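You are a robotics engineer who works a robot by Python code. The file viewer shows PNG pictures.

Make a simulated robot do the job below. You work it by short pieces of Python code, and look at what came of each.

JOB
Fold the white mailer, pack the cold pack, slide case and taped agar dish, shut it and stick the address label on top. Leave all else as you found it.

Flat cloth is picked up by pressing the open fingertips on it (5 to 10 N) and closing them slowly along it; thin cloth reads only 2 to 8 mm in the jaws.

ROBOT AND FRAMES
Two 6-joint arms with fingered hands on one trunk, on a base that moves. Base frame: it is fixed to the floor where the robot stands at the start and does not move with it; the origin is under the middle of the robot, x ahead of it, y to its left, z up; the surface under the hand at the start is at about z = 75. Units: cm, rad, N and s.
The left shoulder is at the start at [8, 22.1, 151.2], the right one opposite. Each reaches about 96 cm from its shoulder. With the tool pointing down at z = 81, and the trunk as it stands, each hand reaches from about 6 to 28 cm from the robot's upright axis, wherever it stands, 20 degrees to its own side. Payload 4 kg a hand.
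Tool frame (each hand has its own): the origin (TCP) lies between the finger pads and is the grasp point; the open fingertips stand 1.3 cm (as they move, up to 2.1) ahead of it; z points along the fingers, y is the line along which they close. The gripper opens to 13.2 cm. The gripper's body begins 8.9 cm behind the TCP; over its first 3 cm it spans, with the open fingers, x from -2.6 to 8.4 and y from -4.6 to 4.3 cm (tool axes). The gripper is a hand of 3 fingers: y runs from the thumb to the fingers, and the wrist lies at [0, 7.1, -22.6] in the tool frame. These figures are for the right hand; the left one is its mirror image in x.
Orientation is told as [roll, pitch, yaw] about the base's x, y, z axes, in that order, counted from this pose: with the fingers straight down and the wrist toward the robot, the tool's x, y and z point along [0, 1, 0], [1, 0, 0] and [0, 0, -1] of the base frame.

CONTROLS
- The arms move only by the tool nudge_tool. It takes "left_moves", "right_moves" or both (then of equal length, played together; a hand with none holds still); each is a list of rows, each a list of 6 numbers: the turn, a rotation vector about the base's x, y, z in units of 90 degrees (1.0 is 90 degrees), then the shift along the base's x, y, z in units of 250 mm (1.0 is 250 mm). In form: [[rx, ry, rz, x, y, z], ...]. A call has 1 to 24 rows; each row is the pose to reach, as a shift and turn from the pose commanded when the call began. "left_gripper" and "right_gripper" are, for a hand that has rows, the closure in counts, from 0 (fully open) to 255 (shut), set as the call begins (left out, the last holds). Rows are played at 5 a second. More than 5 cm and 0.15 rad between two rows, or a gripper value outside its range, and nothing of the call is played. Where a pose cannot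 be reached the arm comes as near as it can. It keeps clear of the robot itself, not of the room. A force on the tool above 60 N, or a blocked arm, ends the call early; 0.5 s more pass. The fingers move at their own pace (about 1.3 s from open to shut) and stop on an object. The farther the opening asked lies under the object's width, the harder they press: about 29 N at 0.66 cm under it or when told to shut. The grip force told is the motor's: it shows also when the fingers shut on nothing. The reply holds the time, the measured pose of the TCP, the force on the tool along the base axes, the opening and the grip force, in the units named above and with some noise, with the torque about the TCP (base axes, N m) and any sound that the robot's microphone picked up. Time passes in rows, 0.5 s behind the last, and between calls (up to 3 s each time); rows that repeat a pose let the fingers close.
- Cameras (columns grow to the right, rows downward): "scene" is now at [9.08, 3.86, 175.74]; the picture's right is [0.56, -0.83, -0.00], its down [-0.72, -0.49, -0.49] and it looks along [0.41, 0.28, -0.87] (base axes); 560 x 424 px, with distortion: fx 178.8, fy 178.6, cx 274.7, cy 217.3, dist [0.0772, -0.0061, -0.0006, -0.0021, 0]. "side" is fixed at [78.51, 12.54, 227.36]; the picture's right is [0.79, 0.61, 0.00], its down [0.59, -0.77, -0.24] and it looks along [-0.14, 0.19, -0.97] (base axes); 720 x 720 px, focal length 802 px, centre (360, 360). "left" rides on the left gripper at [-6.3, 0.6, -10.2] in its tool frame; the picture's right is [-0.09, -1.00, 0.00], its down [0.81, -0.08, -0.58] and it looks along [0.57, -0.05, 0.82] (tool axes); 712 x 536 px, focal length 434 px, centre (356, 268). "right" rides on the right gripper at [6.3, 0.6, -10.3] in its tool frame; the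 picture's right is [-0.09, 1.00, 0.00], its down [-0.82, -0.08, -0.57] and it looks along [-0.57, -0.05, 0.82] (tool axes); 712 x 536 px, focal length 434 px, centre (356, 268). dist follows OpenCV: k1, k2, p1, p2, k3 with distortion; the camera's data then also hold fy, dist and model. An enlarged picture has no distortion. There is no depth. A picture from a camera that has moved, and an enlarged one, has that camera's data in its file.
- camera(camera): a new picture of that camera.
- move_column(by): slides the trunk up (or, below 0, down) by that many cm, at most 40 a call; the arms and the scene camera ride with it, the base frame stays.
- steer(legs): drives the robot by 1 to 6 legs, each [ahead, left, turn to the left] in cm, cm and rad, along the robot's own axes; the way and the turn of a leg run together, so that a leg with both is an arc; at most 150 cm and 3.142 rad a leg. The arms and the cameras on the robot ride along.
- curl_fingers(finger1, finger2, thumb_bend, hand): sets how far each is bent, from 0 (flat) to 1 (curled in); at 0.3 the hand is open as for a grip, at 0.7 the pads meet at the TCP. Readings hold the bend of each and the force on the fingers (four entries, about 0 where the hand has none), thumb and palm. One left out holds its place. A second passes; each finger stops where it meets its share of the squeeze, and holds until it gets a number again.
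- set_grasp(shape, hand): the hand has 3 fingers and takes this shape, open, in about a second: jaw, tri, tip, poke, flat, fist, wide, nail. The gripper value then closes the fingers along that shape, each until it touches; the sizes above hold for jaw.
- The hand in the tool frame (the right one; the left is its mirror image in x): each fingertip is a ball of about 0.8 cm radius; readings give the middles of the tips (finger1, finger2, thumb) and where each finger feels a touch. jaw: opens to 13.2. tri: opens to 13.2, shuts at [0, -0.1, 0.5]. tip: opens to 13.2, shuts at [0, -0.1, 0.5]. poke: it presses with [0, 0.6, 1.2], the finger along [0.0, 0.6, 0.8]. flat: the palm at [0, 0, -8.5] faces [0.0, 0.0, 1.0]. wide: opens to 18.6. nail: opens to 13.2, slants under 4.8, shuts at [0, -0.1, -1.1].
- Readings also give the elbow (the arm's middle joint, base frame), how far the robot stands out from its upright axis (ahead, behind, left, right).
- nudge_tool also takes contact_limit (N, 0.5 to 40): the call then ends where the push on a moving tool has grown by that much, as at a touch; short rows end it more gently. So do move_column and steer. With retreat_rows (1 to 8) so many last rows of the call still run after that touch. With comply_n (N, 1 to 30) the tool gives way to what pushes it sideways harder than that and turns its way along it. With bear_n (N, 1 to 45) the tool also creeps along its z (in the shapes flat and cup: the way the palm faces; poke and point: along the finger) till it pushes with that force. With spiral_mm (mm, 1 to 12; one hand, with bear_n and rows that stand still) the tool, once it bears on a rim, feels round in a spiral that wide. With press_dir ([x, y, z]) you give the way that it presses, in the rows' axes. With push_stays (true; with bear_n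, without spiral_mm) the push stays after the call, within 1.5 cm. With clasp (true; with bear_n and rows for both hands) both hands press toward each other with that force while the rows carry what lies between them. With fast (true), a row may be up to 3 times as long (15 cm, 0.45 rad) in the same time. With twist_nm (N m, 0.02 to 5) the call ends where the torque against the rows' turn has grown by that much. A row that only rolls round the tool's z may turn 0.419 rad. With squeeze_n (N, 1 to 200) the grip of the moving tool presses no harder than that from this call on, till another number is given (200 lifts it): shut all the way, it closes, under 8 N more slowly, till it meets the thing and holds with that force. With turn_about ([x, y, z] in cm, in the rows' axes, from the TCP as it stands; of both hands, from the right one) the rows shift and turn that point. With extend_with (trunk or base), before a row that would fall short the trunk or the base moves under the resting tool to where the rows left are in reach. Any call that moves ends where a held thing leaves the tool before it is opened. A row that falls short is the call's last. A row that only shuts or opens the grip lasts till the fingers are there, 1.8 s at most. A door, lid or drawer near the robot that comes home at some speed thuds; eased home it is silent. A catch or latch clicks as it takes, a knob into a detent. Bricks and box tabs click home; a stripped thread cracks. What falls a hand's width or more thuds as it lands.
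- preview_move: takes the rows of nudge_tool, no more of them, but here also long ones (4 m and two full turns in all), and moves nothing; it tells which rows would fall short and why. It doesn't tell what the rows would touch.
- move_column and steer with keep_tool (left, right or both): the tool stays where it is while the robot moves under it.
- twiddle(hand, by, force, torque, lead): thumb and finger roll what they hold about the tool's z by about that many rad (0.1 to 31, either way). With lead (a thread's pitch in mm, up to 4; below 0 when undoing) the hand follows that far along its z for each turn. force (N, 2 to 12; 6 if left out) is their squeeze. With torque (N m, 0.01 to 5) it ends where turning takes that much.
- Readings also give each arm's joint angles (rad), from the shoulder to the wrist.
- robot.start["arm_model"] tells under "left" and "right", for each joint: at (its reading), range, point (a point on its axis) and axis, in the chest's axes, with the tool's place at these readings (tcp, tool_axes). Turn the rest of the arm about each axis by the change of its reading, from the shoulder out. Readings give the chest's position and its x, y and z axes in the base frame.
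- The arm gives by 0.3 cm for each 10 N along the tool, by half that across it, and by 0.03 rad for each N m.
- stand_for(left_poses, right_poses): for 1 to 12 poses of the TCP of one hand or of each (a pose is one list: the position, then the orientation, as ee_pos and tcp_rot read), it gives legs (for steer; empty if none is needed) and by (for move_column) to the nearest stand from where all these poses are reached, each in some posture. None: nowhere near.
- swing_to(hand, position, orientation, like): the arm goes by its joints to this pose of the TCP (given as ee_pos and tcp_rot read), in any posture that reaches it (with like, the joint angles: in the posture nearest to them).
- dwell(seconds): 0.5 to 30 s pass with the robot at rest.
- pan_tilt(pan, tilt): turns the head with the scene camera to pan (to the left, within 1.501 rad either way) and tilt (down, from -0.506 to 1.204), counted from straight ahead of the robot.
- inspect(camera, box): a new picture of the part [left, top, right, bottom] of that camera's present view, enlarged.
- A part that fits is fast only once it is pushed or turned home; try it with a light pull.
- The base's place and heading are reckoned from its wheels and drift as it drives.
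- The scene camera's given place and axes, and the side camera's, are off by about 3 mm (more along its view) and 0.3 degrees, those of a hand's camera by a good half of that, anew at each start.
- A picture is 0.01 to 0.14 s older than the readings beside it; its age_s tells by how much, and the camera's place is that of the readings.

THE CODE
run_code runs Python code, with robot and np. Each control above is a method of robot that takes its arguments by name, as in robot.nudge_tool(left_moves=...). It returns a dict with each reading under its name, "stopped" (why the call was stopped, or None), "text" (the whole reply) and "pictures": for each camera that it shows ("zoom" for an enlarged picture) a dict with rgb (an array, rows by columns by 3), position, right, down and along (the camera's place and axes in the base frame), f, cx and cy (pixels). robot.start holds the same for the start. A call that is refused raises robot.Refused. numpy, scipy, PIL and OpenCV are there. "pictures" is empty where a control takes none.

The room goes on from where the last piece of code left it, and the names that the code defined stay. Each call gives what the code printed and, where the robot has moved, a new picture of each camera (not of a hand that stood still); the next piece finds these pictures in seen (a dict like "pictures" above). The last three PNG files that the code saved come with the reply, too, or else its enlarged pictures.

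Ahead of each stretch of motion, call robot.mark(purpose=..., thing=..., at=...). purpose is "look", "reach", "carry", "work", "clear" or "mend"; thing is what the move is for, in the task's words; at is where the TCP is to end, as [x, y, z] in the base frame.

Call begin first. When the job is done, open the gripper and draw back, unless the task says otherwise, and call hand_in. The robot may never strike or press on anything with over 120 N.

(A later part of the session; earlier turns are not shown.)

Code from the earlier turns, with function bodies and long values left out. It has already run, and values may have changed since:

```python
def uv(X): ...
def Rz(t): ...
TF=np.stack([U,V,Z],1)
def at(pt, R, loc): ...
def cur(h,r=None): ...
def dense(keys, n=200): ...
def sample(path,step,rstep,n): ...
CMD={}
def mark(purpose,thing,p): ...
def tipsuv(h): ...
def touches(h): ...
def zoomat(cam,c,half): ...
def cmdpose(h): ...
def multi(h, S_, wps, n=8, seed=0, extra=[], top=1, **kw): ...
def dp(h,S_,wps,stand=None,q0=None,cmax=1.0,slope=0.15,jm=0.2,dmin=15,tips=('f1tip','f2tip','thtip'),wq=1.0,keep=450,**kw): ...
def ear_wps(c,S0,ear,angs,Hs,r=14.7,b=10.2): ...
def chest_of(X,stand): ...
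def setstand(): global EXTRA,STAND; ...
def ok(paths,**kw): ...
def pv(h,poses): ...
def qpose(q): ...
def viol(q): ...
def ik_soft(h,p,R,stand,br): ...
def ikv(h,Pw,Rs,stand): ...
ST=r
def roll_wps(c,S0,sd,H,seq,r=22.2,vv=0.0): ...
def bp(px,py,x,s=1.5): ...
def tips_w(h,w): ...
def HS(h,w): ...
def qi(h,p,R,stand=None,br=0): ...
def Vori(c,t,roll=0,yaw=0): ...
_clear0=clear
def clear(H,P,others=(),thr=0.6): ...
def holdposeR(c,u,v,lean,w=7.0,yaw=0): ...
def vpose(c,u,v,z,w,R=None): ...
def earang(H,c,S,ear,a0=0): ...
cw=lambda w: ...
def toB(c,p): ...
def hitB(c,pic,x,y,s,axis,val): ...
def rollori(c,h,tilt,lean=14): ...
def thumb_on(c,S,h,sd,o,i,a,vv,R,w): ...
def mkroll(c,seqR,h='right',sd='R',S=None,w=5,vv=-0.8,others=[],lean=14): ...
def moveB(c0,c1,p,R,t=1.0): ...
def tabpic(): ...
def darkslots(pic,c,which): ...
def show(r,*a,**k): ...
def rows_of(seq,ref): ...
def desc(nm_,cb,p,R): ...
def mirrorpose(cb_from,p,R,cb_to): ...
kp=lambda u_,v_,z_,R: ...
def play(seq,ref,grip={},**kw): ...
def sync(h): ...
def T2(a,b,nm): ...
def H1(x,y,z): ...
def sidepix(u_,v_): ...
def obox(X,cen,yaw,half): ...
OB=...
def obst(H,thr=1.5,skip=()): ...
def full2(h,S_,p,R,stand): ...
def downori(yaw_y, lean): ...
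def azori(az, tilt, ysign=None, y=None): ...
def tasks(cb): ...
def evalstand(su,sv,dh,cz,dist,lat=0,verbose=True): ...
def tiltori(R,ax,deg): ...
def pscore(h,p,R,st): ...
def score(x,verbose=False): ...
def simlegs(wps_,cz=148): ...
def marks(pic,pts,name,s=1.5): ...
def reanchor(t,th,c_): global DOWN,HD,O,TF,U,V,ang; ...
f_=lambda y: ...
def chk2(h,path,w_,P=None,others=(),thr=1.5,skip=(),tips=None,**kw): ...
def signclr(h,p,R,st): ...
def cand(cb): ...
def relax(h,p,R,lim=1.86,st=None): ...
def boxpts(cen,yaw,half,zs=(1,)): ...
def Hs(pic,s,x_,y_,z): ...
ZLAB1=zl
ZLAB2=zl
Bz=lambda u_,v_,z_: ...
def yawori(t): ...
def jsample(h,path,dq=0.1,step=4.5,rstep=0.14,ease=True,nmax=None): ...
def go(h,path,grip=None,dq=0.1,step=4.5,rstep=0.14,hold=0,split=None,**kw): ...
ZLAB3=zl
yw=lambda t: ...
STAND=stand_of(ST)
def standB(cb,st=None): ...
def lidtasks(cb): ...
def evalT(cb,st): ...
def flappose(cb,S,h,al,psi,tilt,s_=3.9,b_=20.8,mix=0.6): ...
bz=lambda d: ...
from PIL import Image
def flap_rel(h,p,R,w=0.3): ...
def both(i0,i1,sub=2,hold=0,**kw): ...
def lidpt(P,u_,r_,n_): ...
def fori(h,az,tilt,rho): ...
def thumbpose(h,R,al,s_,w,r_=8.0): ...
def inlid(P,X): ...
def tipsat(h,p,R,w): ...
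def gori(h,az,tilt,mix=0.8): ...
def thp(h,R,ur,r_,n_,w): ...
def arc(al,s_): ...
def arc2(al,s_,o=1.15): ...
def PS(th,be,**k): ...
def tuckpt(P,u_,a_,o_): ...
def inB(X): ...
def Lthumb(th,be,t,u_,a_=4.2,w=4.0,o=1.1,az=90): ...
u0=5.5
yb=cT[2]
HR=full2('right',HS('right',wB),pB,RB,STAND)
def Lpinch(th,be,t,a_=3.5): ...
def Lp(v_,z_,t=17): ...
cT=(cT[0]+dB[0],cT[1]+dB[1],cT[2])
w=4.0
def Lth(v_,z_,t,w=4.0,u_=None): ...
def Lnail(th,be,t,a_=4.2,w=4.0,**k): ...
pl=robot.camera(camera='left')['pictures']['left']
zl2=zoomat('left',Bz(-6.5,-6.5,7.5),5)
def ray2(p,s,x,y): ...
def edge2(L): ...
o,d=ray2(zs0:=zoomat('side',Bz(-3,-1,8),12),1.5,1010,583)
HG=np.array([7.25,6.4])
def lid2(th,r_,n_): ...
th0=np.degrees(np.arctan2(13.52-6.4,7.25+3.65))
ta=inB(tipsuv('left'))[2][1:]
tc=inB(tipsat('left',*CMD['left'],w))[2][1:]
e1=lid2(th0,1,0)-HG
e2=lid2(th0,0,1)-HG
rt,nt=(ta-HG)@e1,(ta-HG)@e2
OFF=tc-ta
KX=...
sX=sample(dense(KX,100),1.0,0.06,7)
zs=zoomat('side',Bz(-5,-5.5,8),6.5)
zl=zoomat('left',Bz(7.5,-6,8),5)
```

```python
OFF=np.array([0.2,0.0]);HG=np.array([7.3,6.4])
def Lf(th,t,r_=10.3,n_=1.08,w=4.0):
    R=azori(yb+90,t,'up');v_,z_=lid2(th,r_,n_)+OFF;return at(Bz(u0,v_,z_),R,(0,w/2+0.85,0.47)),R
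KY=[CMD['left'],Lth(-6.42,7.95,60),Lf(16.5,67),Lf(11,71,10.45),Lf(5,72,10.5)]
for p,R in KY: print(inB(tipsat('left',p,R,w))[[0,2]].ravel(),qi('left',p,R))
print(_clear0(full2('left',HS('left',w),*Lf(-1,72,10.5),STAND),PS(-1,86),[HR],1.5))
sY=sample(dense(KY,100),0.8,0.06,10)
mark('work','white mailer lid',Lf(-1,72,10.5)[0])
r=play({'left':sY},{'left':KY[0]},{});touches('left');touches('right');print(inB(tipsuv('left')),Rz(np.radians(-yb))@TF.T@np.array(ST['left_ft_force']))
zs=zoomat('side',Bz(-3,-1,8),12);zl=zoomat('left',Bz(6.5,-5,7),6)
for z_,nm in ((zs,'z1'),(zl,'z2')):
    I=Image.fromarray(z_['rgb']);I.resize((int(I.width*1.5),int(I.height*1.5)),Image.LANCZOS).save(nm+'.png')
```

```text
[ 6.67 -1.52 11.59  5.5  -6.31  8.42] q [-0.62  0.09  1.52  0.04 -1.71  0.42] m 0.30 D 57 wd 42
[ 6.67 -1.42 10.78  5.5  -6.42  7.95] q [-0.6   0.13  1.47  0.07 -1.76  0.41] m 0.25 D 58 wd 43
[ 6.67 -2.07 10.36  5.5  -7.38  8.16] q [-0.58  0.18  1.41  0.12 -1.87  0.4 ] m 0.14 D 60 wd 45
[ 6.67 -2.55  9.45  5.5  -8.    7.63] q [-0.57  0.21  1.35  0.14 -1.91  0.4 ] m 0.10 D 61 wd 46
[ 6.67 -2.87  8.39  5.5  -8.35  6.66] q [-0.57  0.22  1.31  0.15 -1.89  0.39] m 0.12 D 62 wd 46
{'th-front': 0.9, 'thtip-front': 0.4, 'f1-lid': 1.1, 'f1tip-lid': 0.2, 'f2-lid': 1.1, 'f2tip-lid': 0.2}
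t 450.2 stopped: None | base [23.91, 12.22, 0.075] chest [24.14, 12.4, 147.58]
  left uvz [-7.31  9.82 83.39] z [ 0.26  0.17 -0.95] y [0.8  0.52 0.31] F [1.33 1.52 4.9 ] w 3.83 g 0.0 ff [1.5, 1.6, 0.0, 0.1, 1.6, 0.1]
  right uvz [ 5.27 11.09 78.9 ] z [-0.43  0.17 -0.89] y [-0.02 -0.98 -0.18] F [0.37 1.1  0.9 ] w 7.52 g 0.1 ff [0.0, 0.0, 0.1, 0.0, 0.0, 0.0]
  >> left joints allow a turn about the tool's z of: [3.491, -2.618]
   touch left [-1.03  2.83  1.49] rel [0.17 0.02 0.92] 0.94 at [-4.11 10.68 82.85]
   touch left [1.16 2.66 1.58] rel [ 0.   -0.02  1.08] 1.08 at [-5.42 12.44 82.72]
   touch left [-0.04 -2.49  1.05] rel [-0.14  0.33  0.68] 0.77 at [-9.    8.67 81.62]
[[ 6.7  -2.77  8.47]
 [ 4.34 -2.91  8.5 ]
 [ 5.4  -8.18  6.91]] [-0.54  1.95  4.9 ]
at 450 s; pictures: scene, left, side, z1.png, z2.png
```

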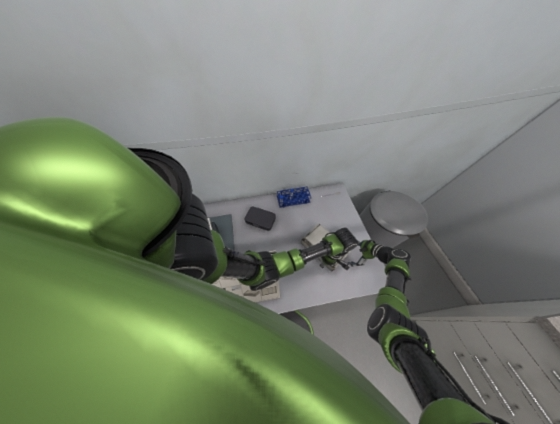

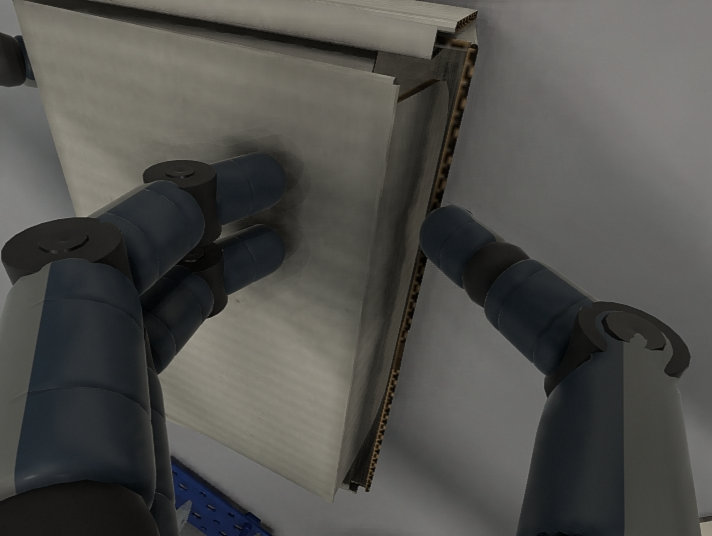

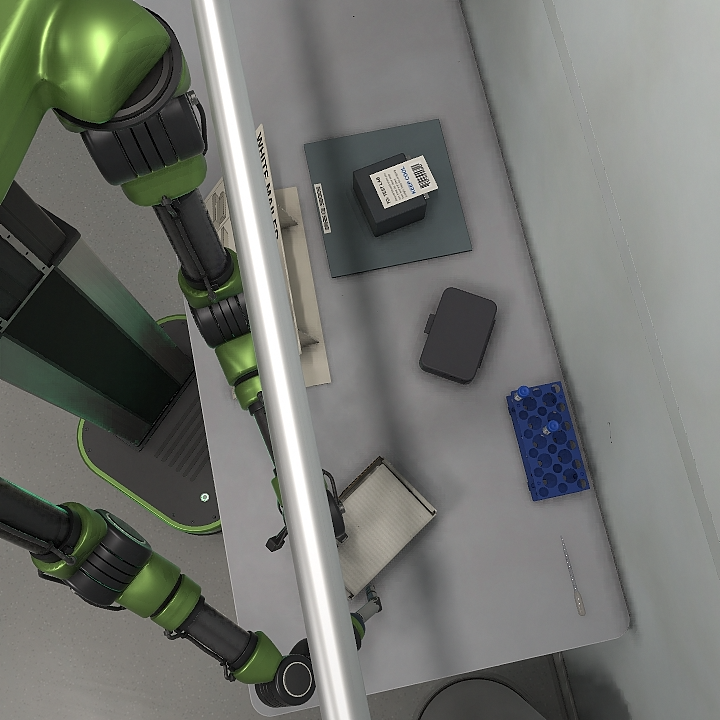

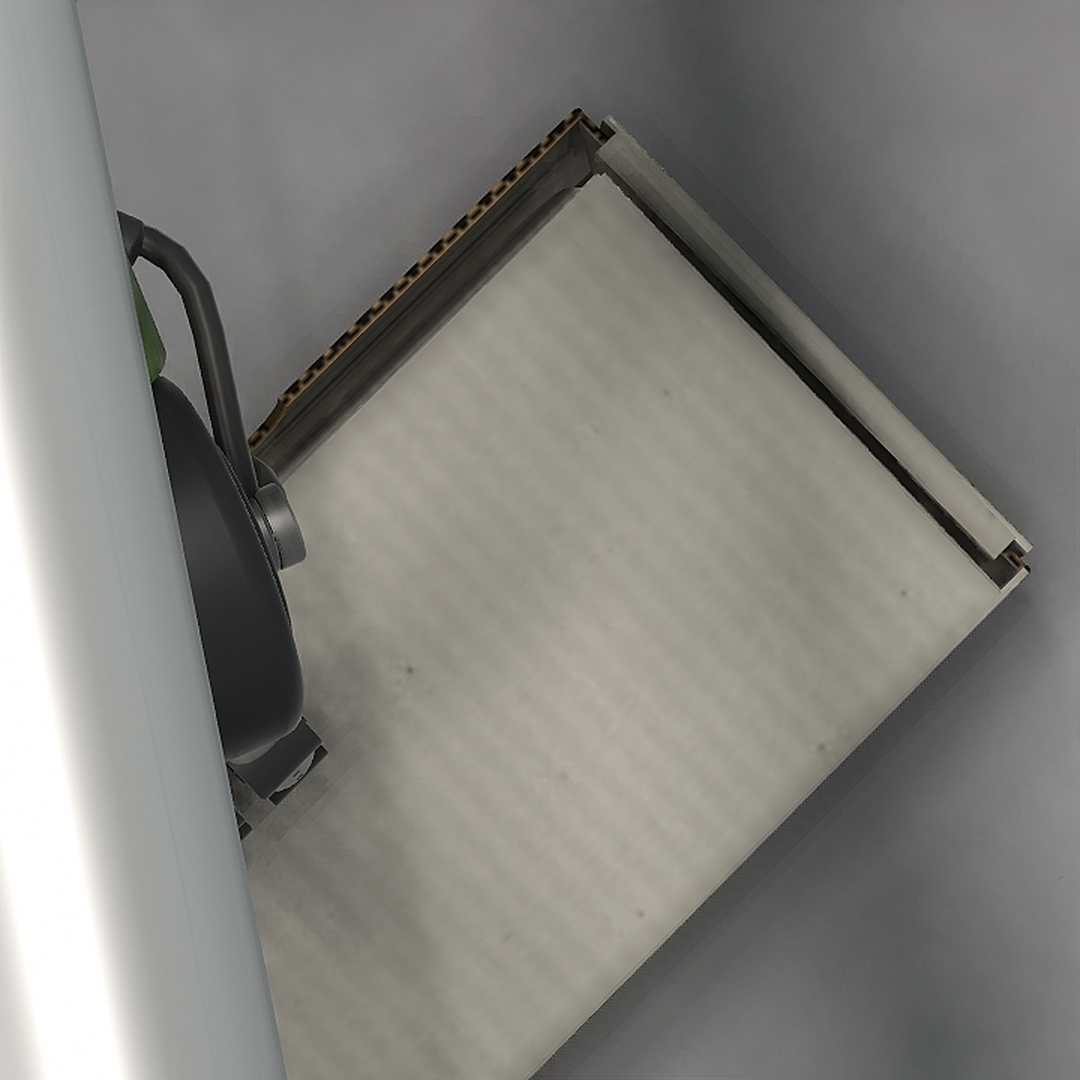

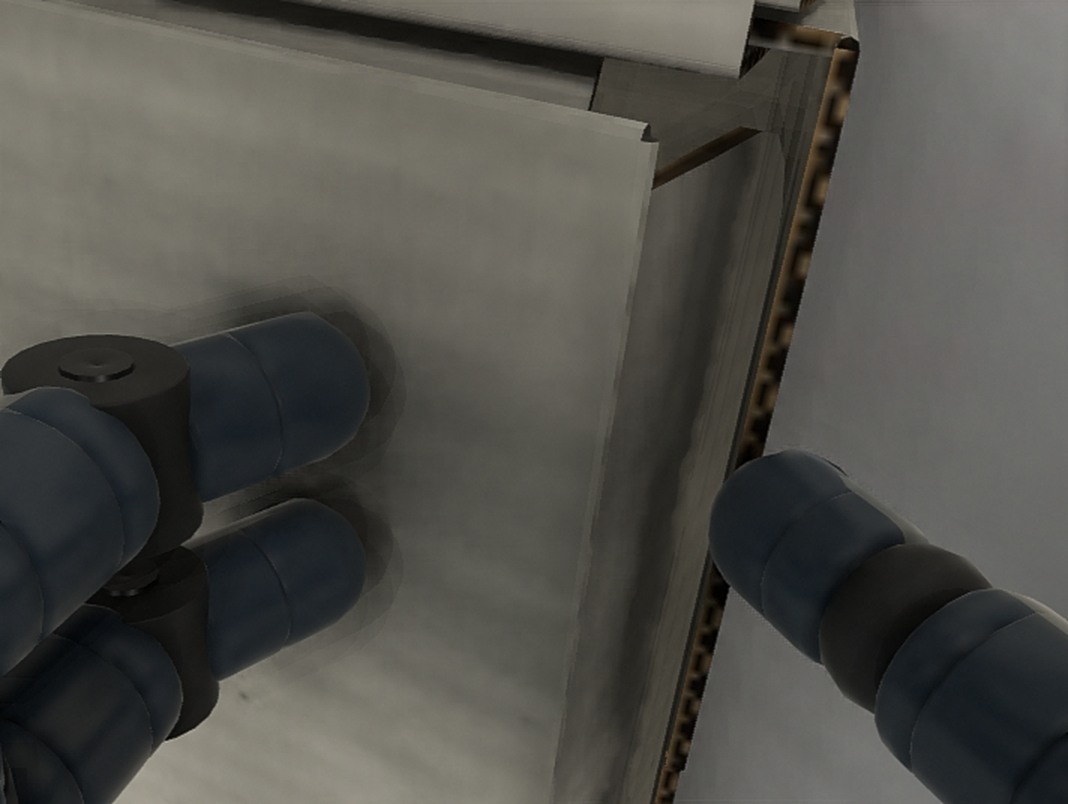

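```python
p,R=CMD['left'];yv=TF.T@R[:,1]
sZ=[(p-yv*0.5*min(1,i/2)+np.array([0,0,-0.22*i]),R) for i in range(1,10)]
r=play({'left':sZ},{'left':CMD['left']},{'left':cw(5.2)},contact_limit=5,squeeze_n=200);touches('left');touches('right');print(inB(tipsuv('left')),Rz(np.radians(-yb))@TF.T@np.array(ST['left_ft_force']))
zs=zoomat('side',Bz(-3,-1,8),12);zl=zoomat('left',Bz(6.5,-5,7),6)
for z_,nm in ((zs,'z1'),(zl,'z2')):
    I=Image.fromarray(z_['rgb']);I.resize((int(I.width*1.5),int(I.height*1.5)),Image.LANCZOS).save(nm+'.png')
pr=robot.camera(camera='right')['pictures']['right'];Image.fromarray(pr['rgb']).resize((1068,804),Image.LANCZOS).save('z3.png')
```

```text
t 452.6 stopped: stopped in row 9 (left hand): the force on the tool changed by as much as was asked; the commanded pose now lies on the row's line, as far along as the tool got | base [23.91, 12.22, 0.075] chest [24.21, 12.38, 147.61]
  left uvz [-7.68  9.53 81.95] z [ 0.26  0.18 -0.95] y [0.79 0.52 0.31] F [ 0.08 -0.72  0.4 ] w 5.17 g 0.0 ff [0.1, 0.9, 0.0, 0.1, 0.1, 0.0]
  right uvz [ 5.31 11.12 78.88] z [-0.43  0.17 -0.89] y [-0.02 -0.98 -0.17] F [-0.97 -0.56  0.4 ] w 7.52 g 0.0 ff [0.1, 0.0, 0.0, 0.1, 0.0, 0.0]
  >> left joints allow a turn about the tool's z of: [3.491, -2.618]
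  >> stopped in row 9 (left hand): the force on the tool changed by as much as was asked; the commanded pose now lies on the row's line, as far along as the tool got
   touch left [1.03 3.43 1.54] rel [-0.2   0.13  0.99] 1.02 at [-5.13 12.45 81.57]
[[ 6.73 -2.74  7.29]
 [ 4.3  -2.78  7.22]
 [ 5.63 -9.3   5.23]] [ 0.64 -0.32  0.4 ]
at 453 s; pictures: scene, left, side, z1.png, z2.png, z3.png
```

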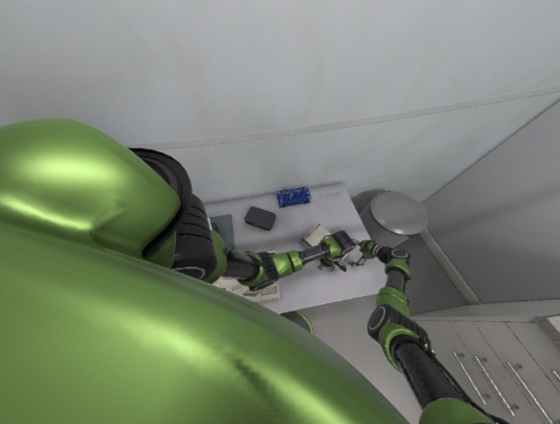

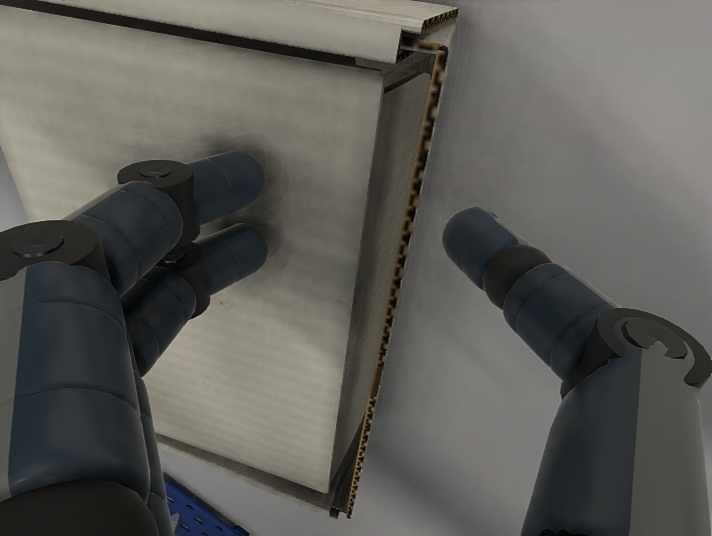

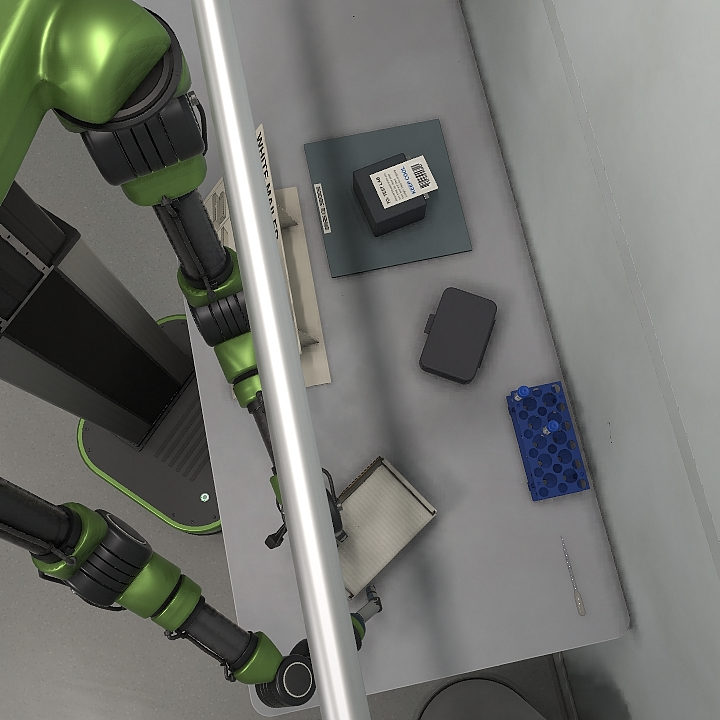

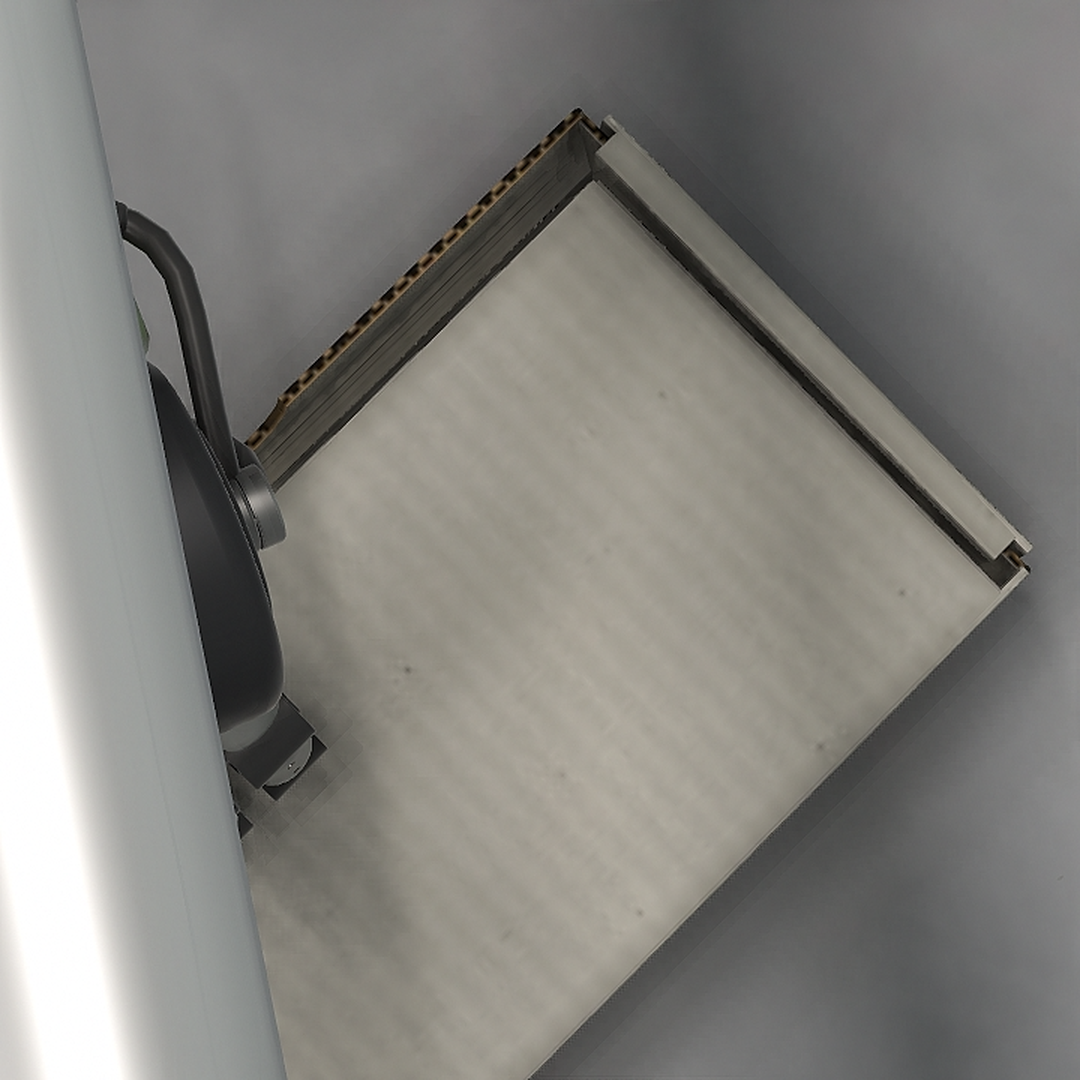

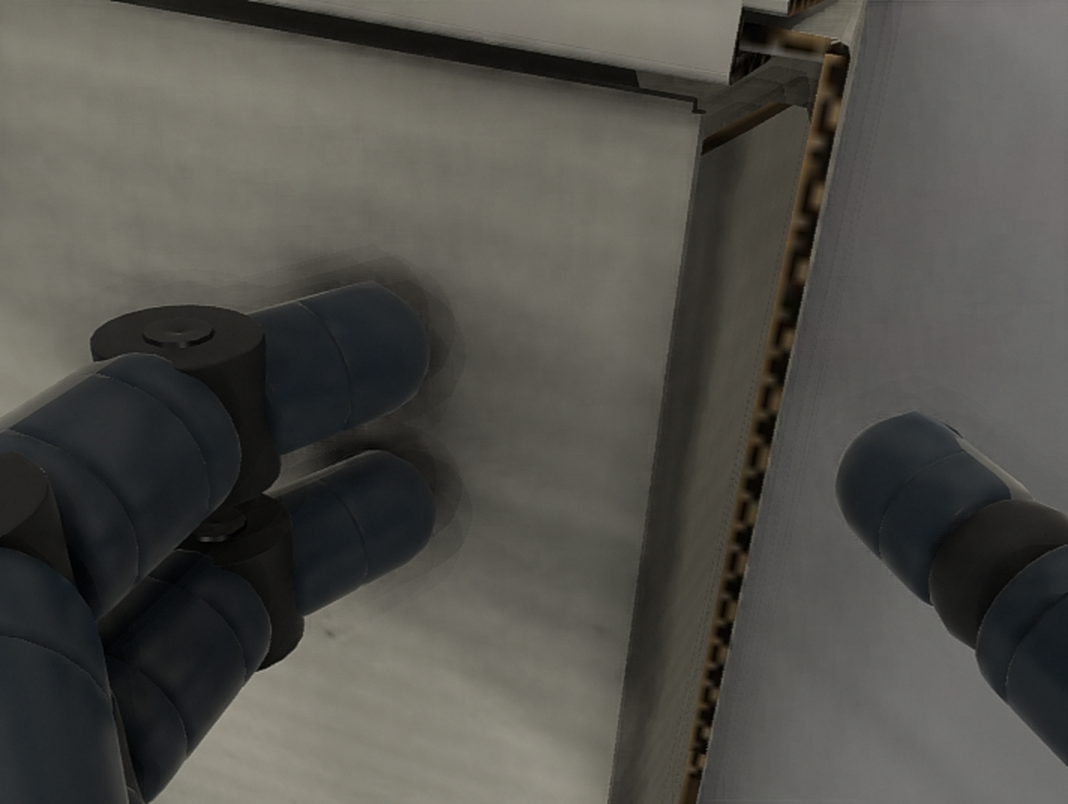

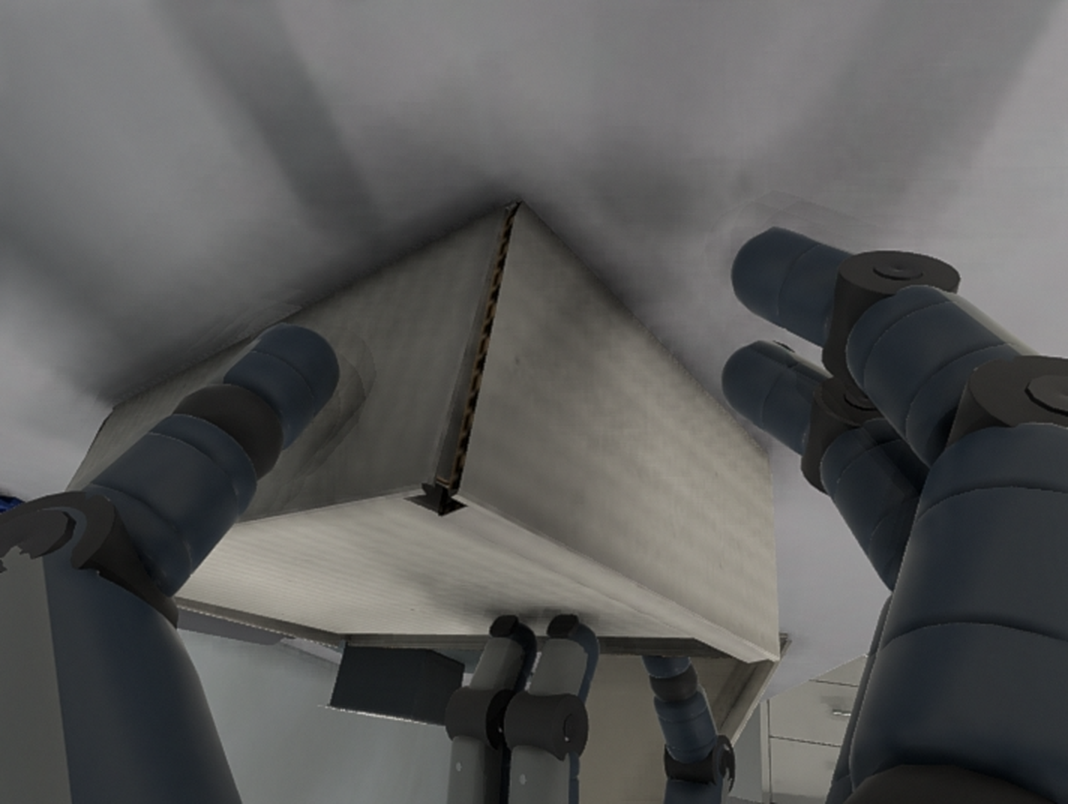

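```python
p,R=cur('left');sync('left')
mark('clear','white mailer lid',p+np.array([0,0,4.5]))
sZ=[(p+np.array([0,0,dz]),R) for dz in (0.4,1.2,2.4,3.7,4.5)]
r=play({'left':sZ},{'left':CMD['left']},{});touches('left');touches('right');print(inB(tipsuv('left')))
zs=zoomat('side',Bz(-3,-1,8),12)
Image.fromarray(zs['rgb']).resize((1080,1080),Image.LANCZOS).save('z1.png')
pl=robot.camera(camera='left')['pictures']['left'];Image.fromarray(pl['rgb']).resize((1424,1072),Image.LANCZOS).save('z2.png')
pr=robot.camera(camera='right')['pictures']['right'];Image.fromarray(pr['rgb']).resize((1424,1072),Image.LANCZOS).save('z3.png')
```

```text
t 453.9 stopped: None | base [23.91, 12.22, 0.075] chest [24.18, 12.39, 147.61]
  left uvz [-7.91  9.46 86.23] z [ 0.26  0.17 -0.95] y [0.8  0.52 0.31] F [-1.01 -0.2   0.2 ] w 5.16 g 0.1 ff [0.0, 0.1, 0.0, 0.1, 0.0, 0.0]
  right uvz [ 5.28 11.11 78.9 ] z [-0.43  0.17 -0.89] y [-0.02 -0.98 -0.18] F [0.08 0.06 0.4 ] w 7.52 g 0.1 ff [0.0, 0.0, 0.1, 0.0, 0.0, 0.0]
  >> left joints allow a turn about the tool's z of: [0.0, -2.618]
[[ 6.68 -2.97 11.56]
 [ 4.31 -2.98 11.63]
 [ 5.56 -9.54  9.52]]
at 454 s; pictures: scene, left, side, z1.png, z2.png, z3.png
```

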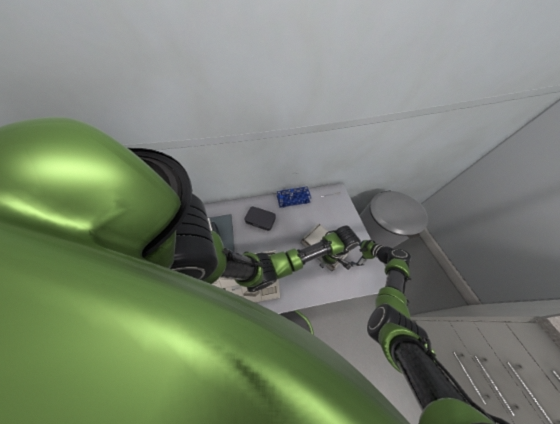

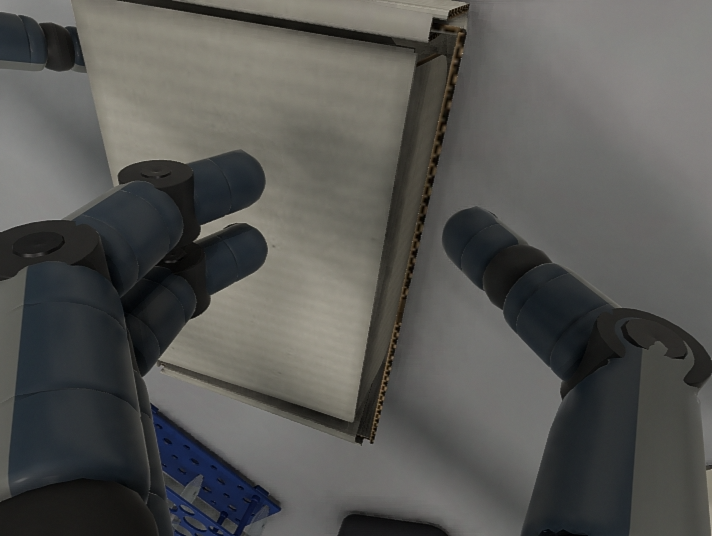

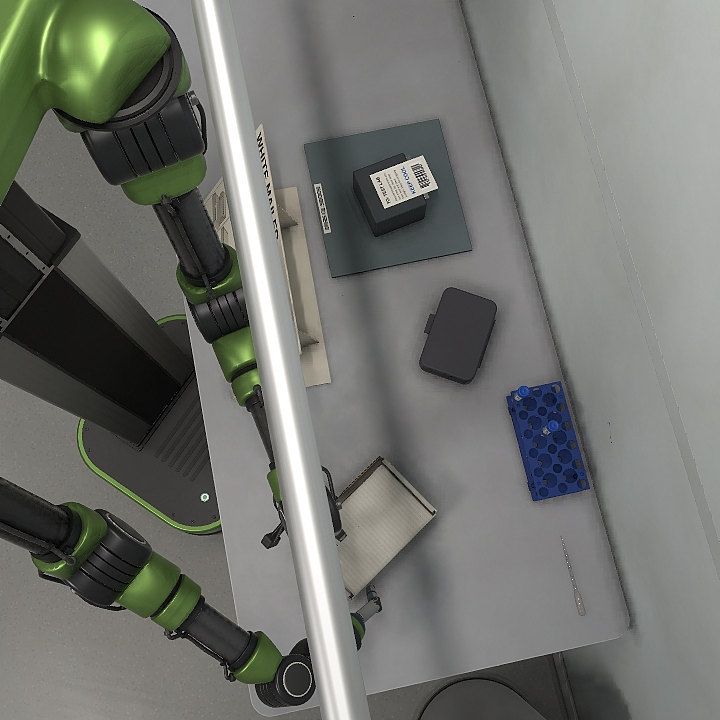

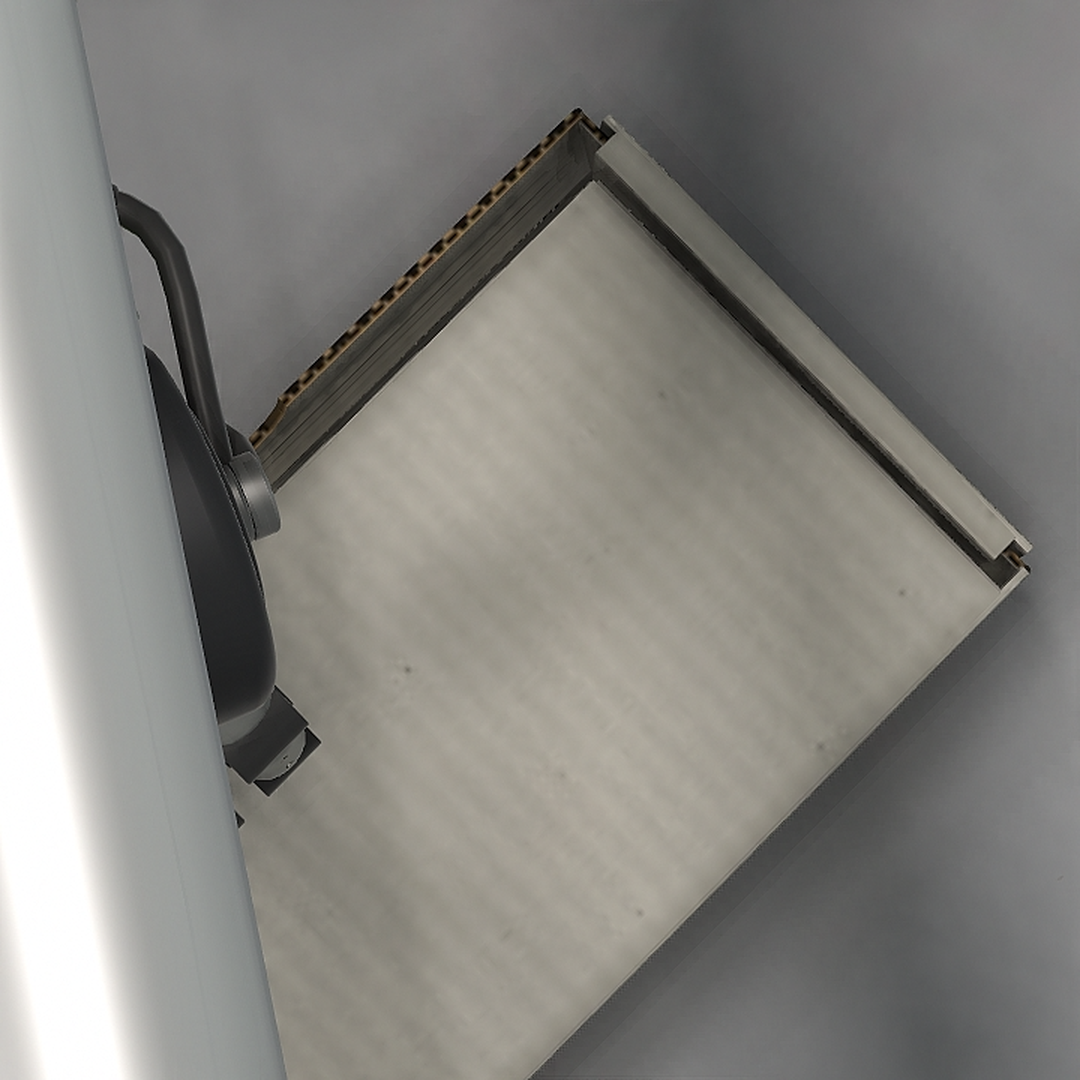

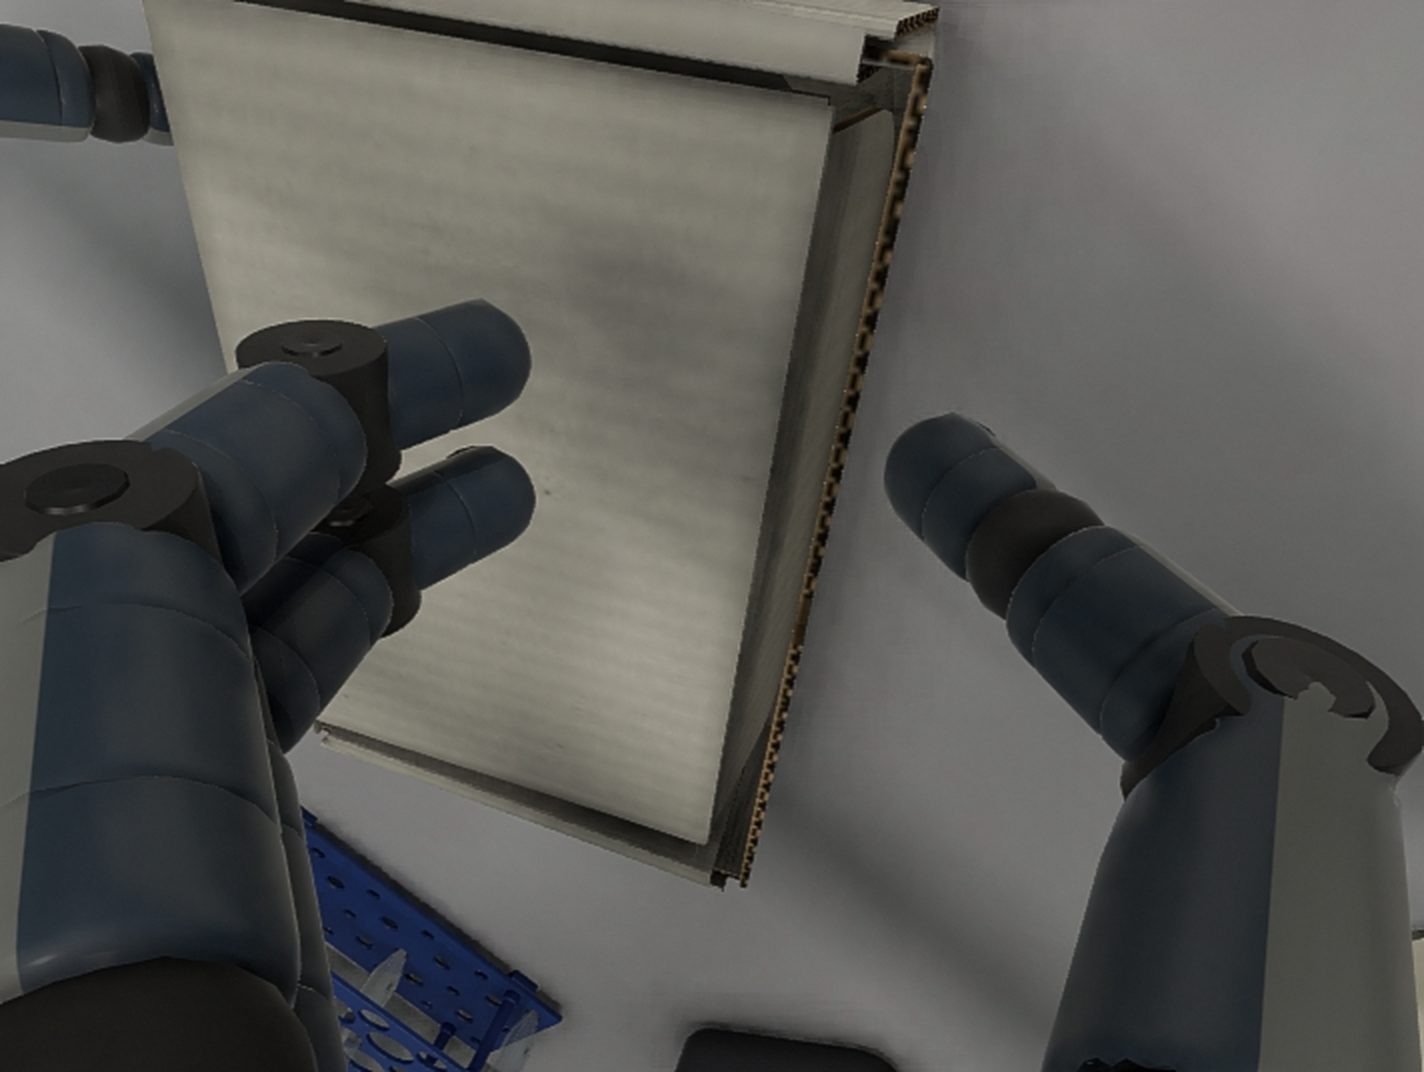

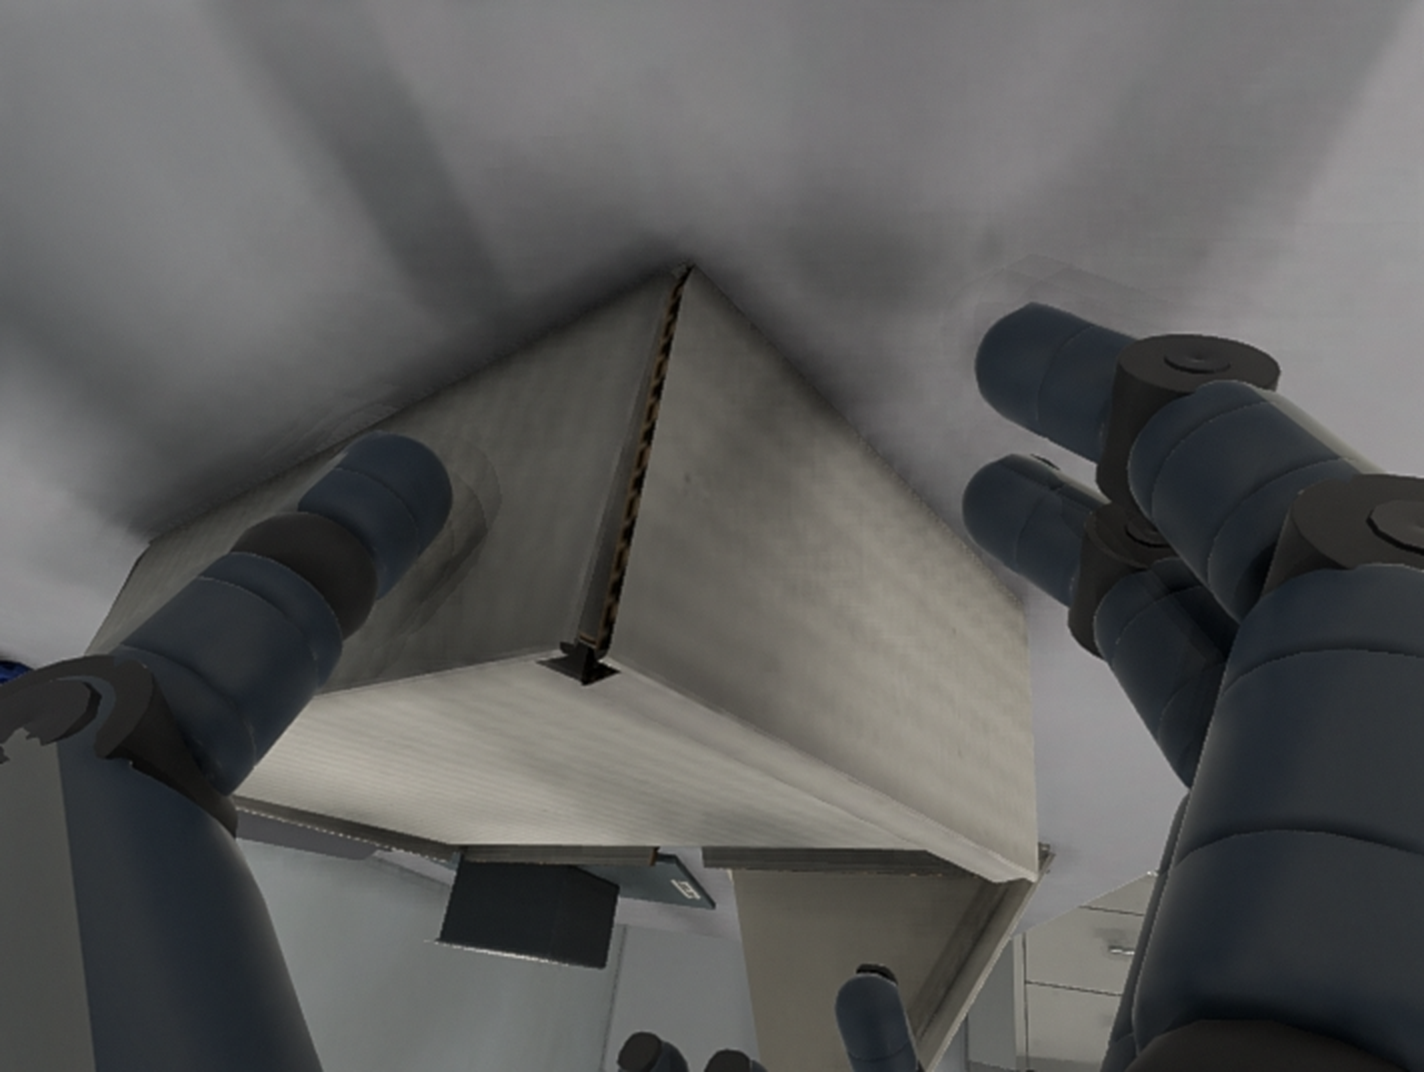

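```python
PRSHUT=pr
zs=zoomat('side',(-69,38,83),9);Image.fromarray(zs['rgb']).resize((1080,1080),Image.LANCZOS).save('z1.png');ZS_LAB=zs
zr=zoomat('right',(-67,39,81),11);Image.fromarray(zr['rgb']).rotate(180).resize((1424,1072),Image.LANCZOS).save('z2.png');ZR_LAB=zr
W_=[Image.fromarray(np.asarray(z['rgb']).astype(np.uint8)) for z in (ZLAB1,ZLAB2,ZLAB3)]
I=Image.new('RGB',(1424,1072))
for i,x in enumerate(W_): I.paste(x,((i%2)*712,(i//2)*536))
I.save('z3.png');print([uv(z['position']) for z in (ZLAB1,ZLAB2,ZLAB3)]);print(OB)
```

```text
[array([-72.14,  40.8 ,  86.63]), array([-72.1 ,  40.78,  89.98]), array([-51.18,  41.15,  91.11])]
{'block': ((-68.38, 35.47, 79.1), 10.6, (5.85, 5.35, 3.8)), 'label': ((-69.28, 38.32, 83.0), 10, (3.8, 5.65, 0.05)), 'bar': ((-69.88, 41.22, 82.7), 10, (5.1, 0.45, 0.12)), 'case': ((-37.8, 42.5, 77.8), -31, (8.8, 6, 2.8)), 'rack': ((-14.5, 54.5, 81), 0, (11, 5.7, 6)), 'signfoot': ((-55.5, 10, 80), -1.6, (21.3, 7.5, 5)), 'mat': ((-70.1, 35.4, 75.2), 0, (15, 14.4, 0.5)), 'wall': ((-50, 66, 100), 0, (150, 5, 100))}
at 454 s; pictures: z1.png, z2.png, z3.png
```

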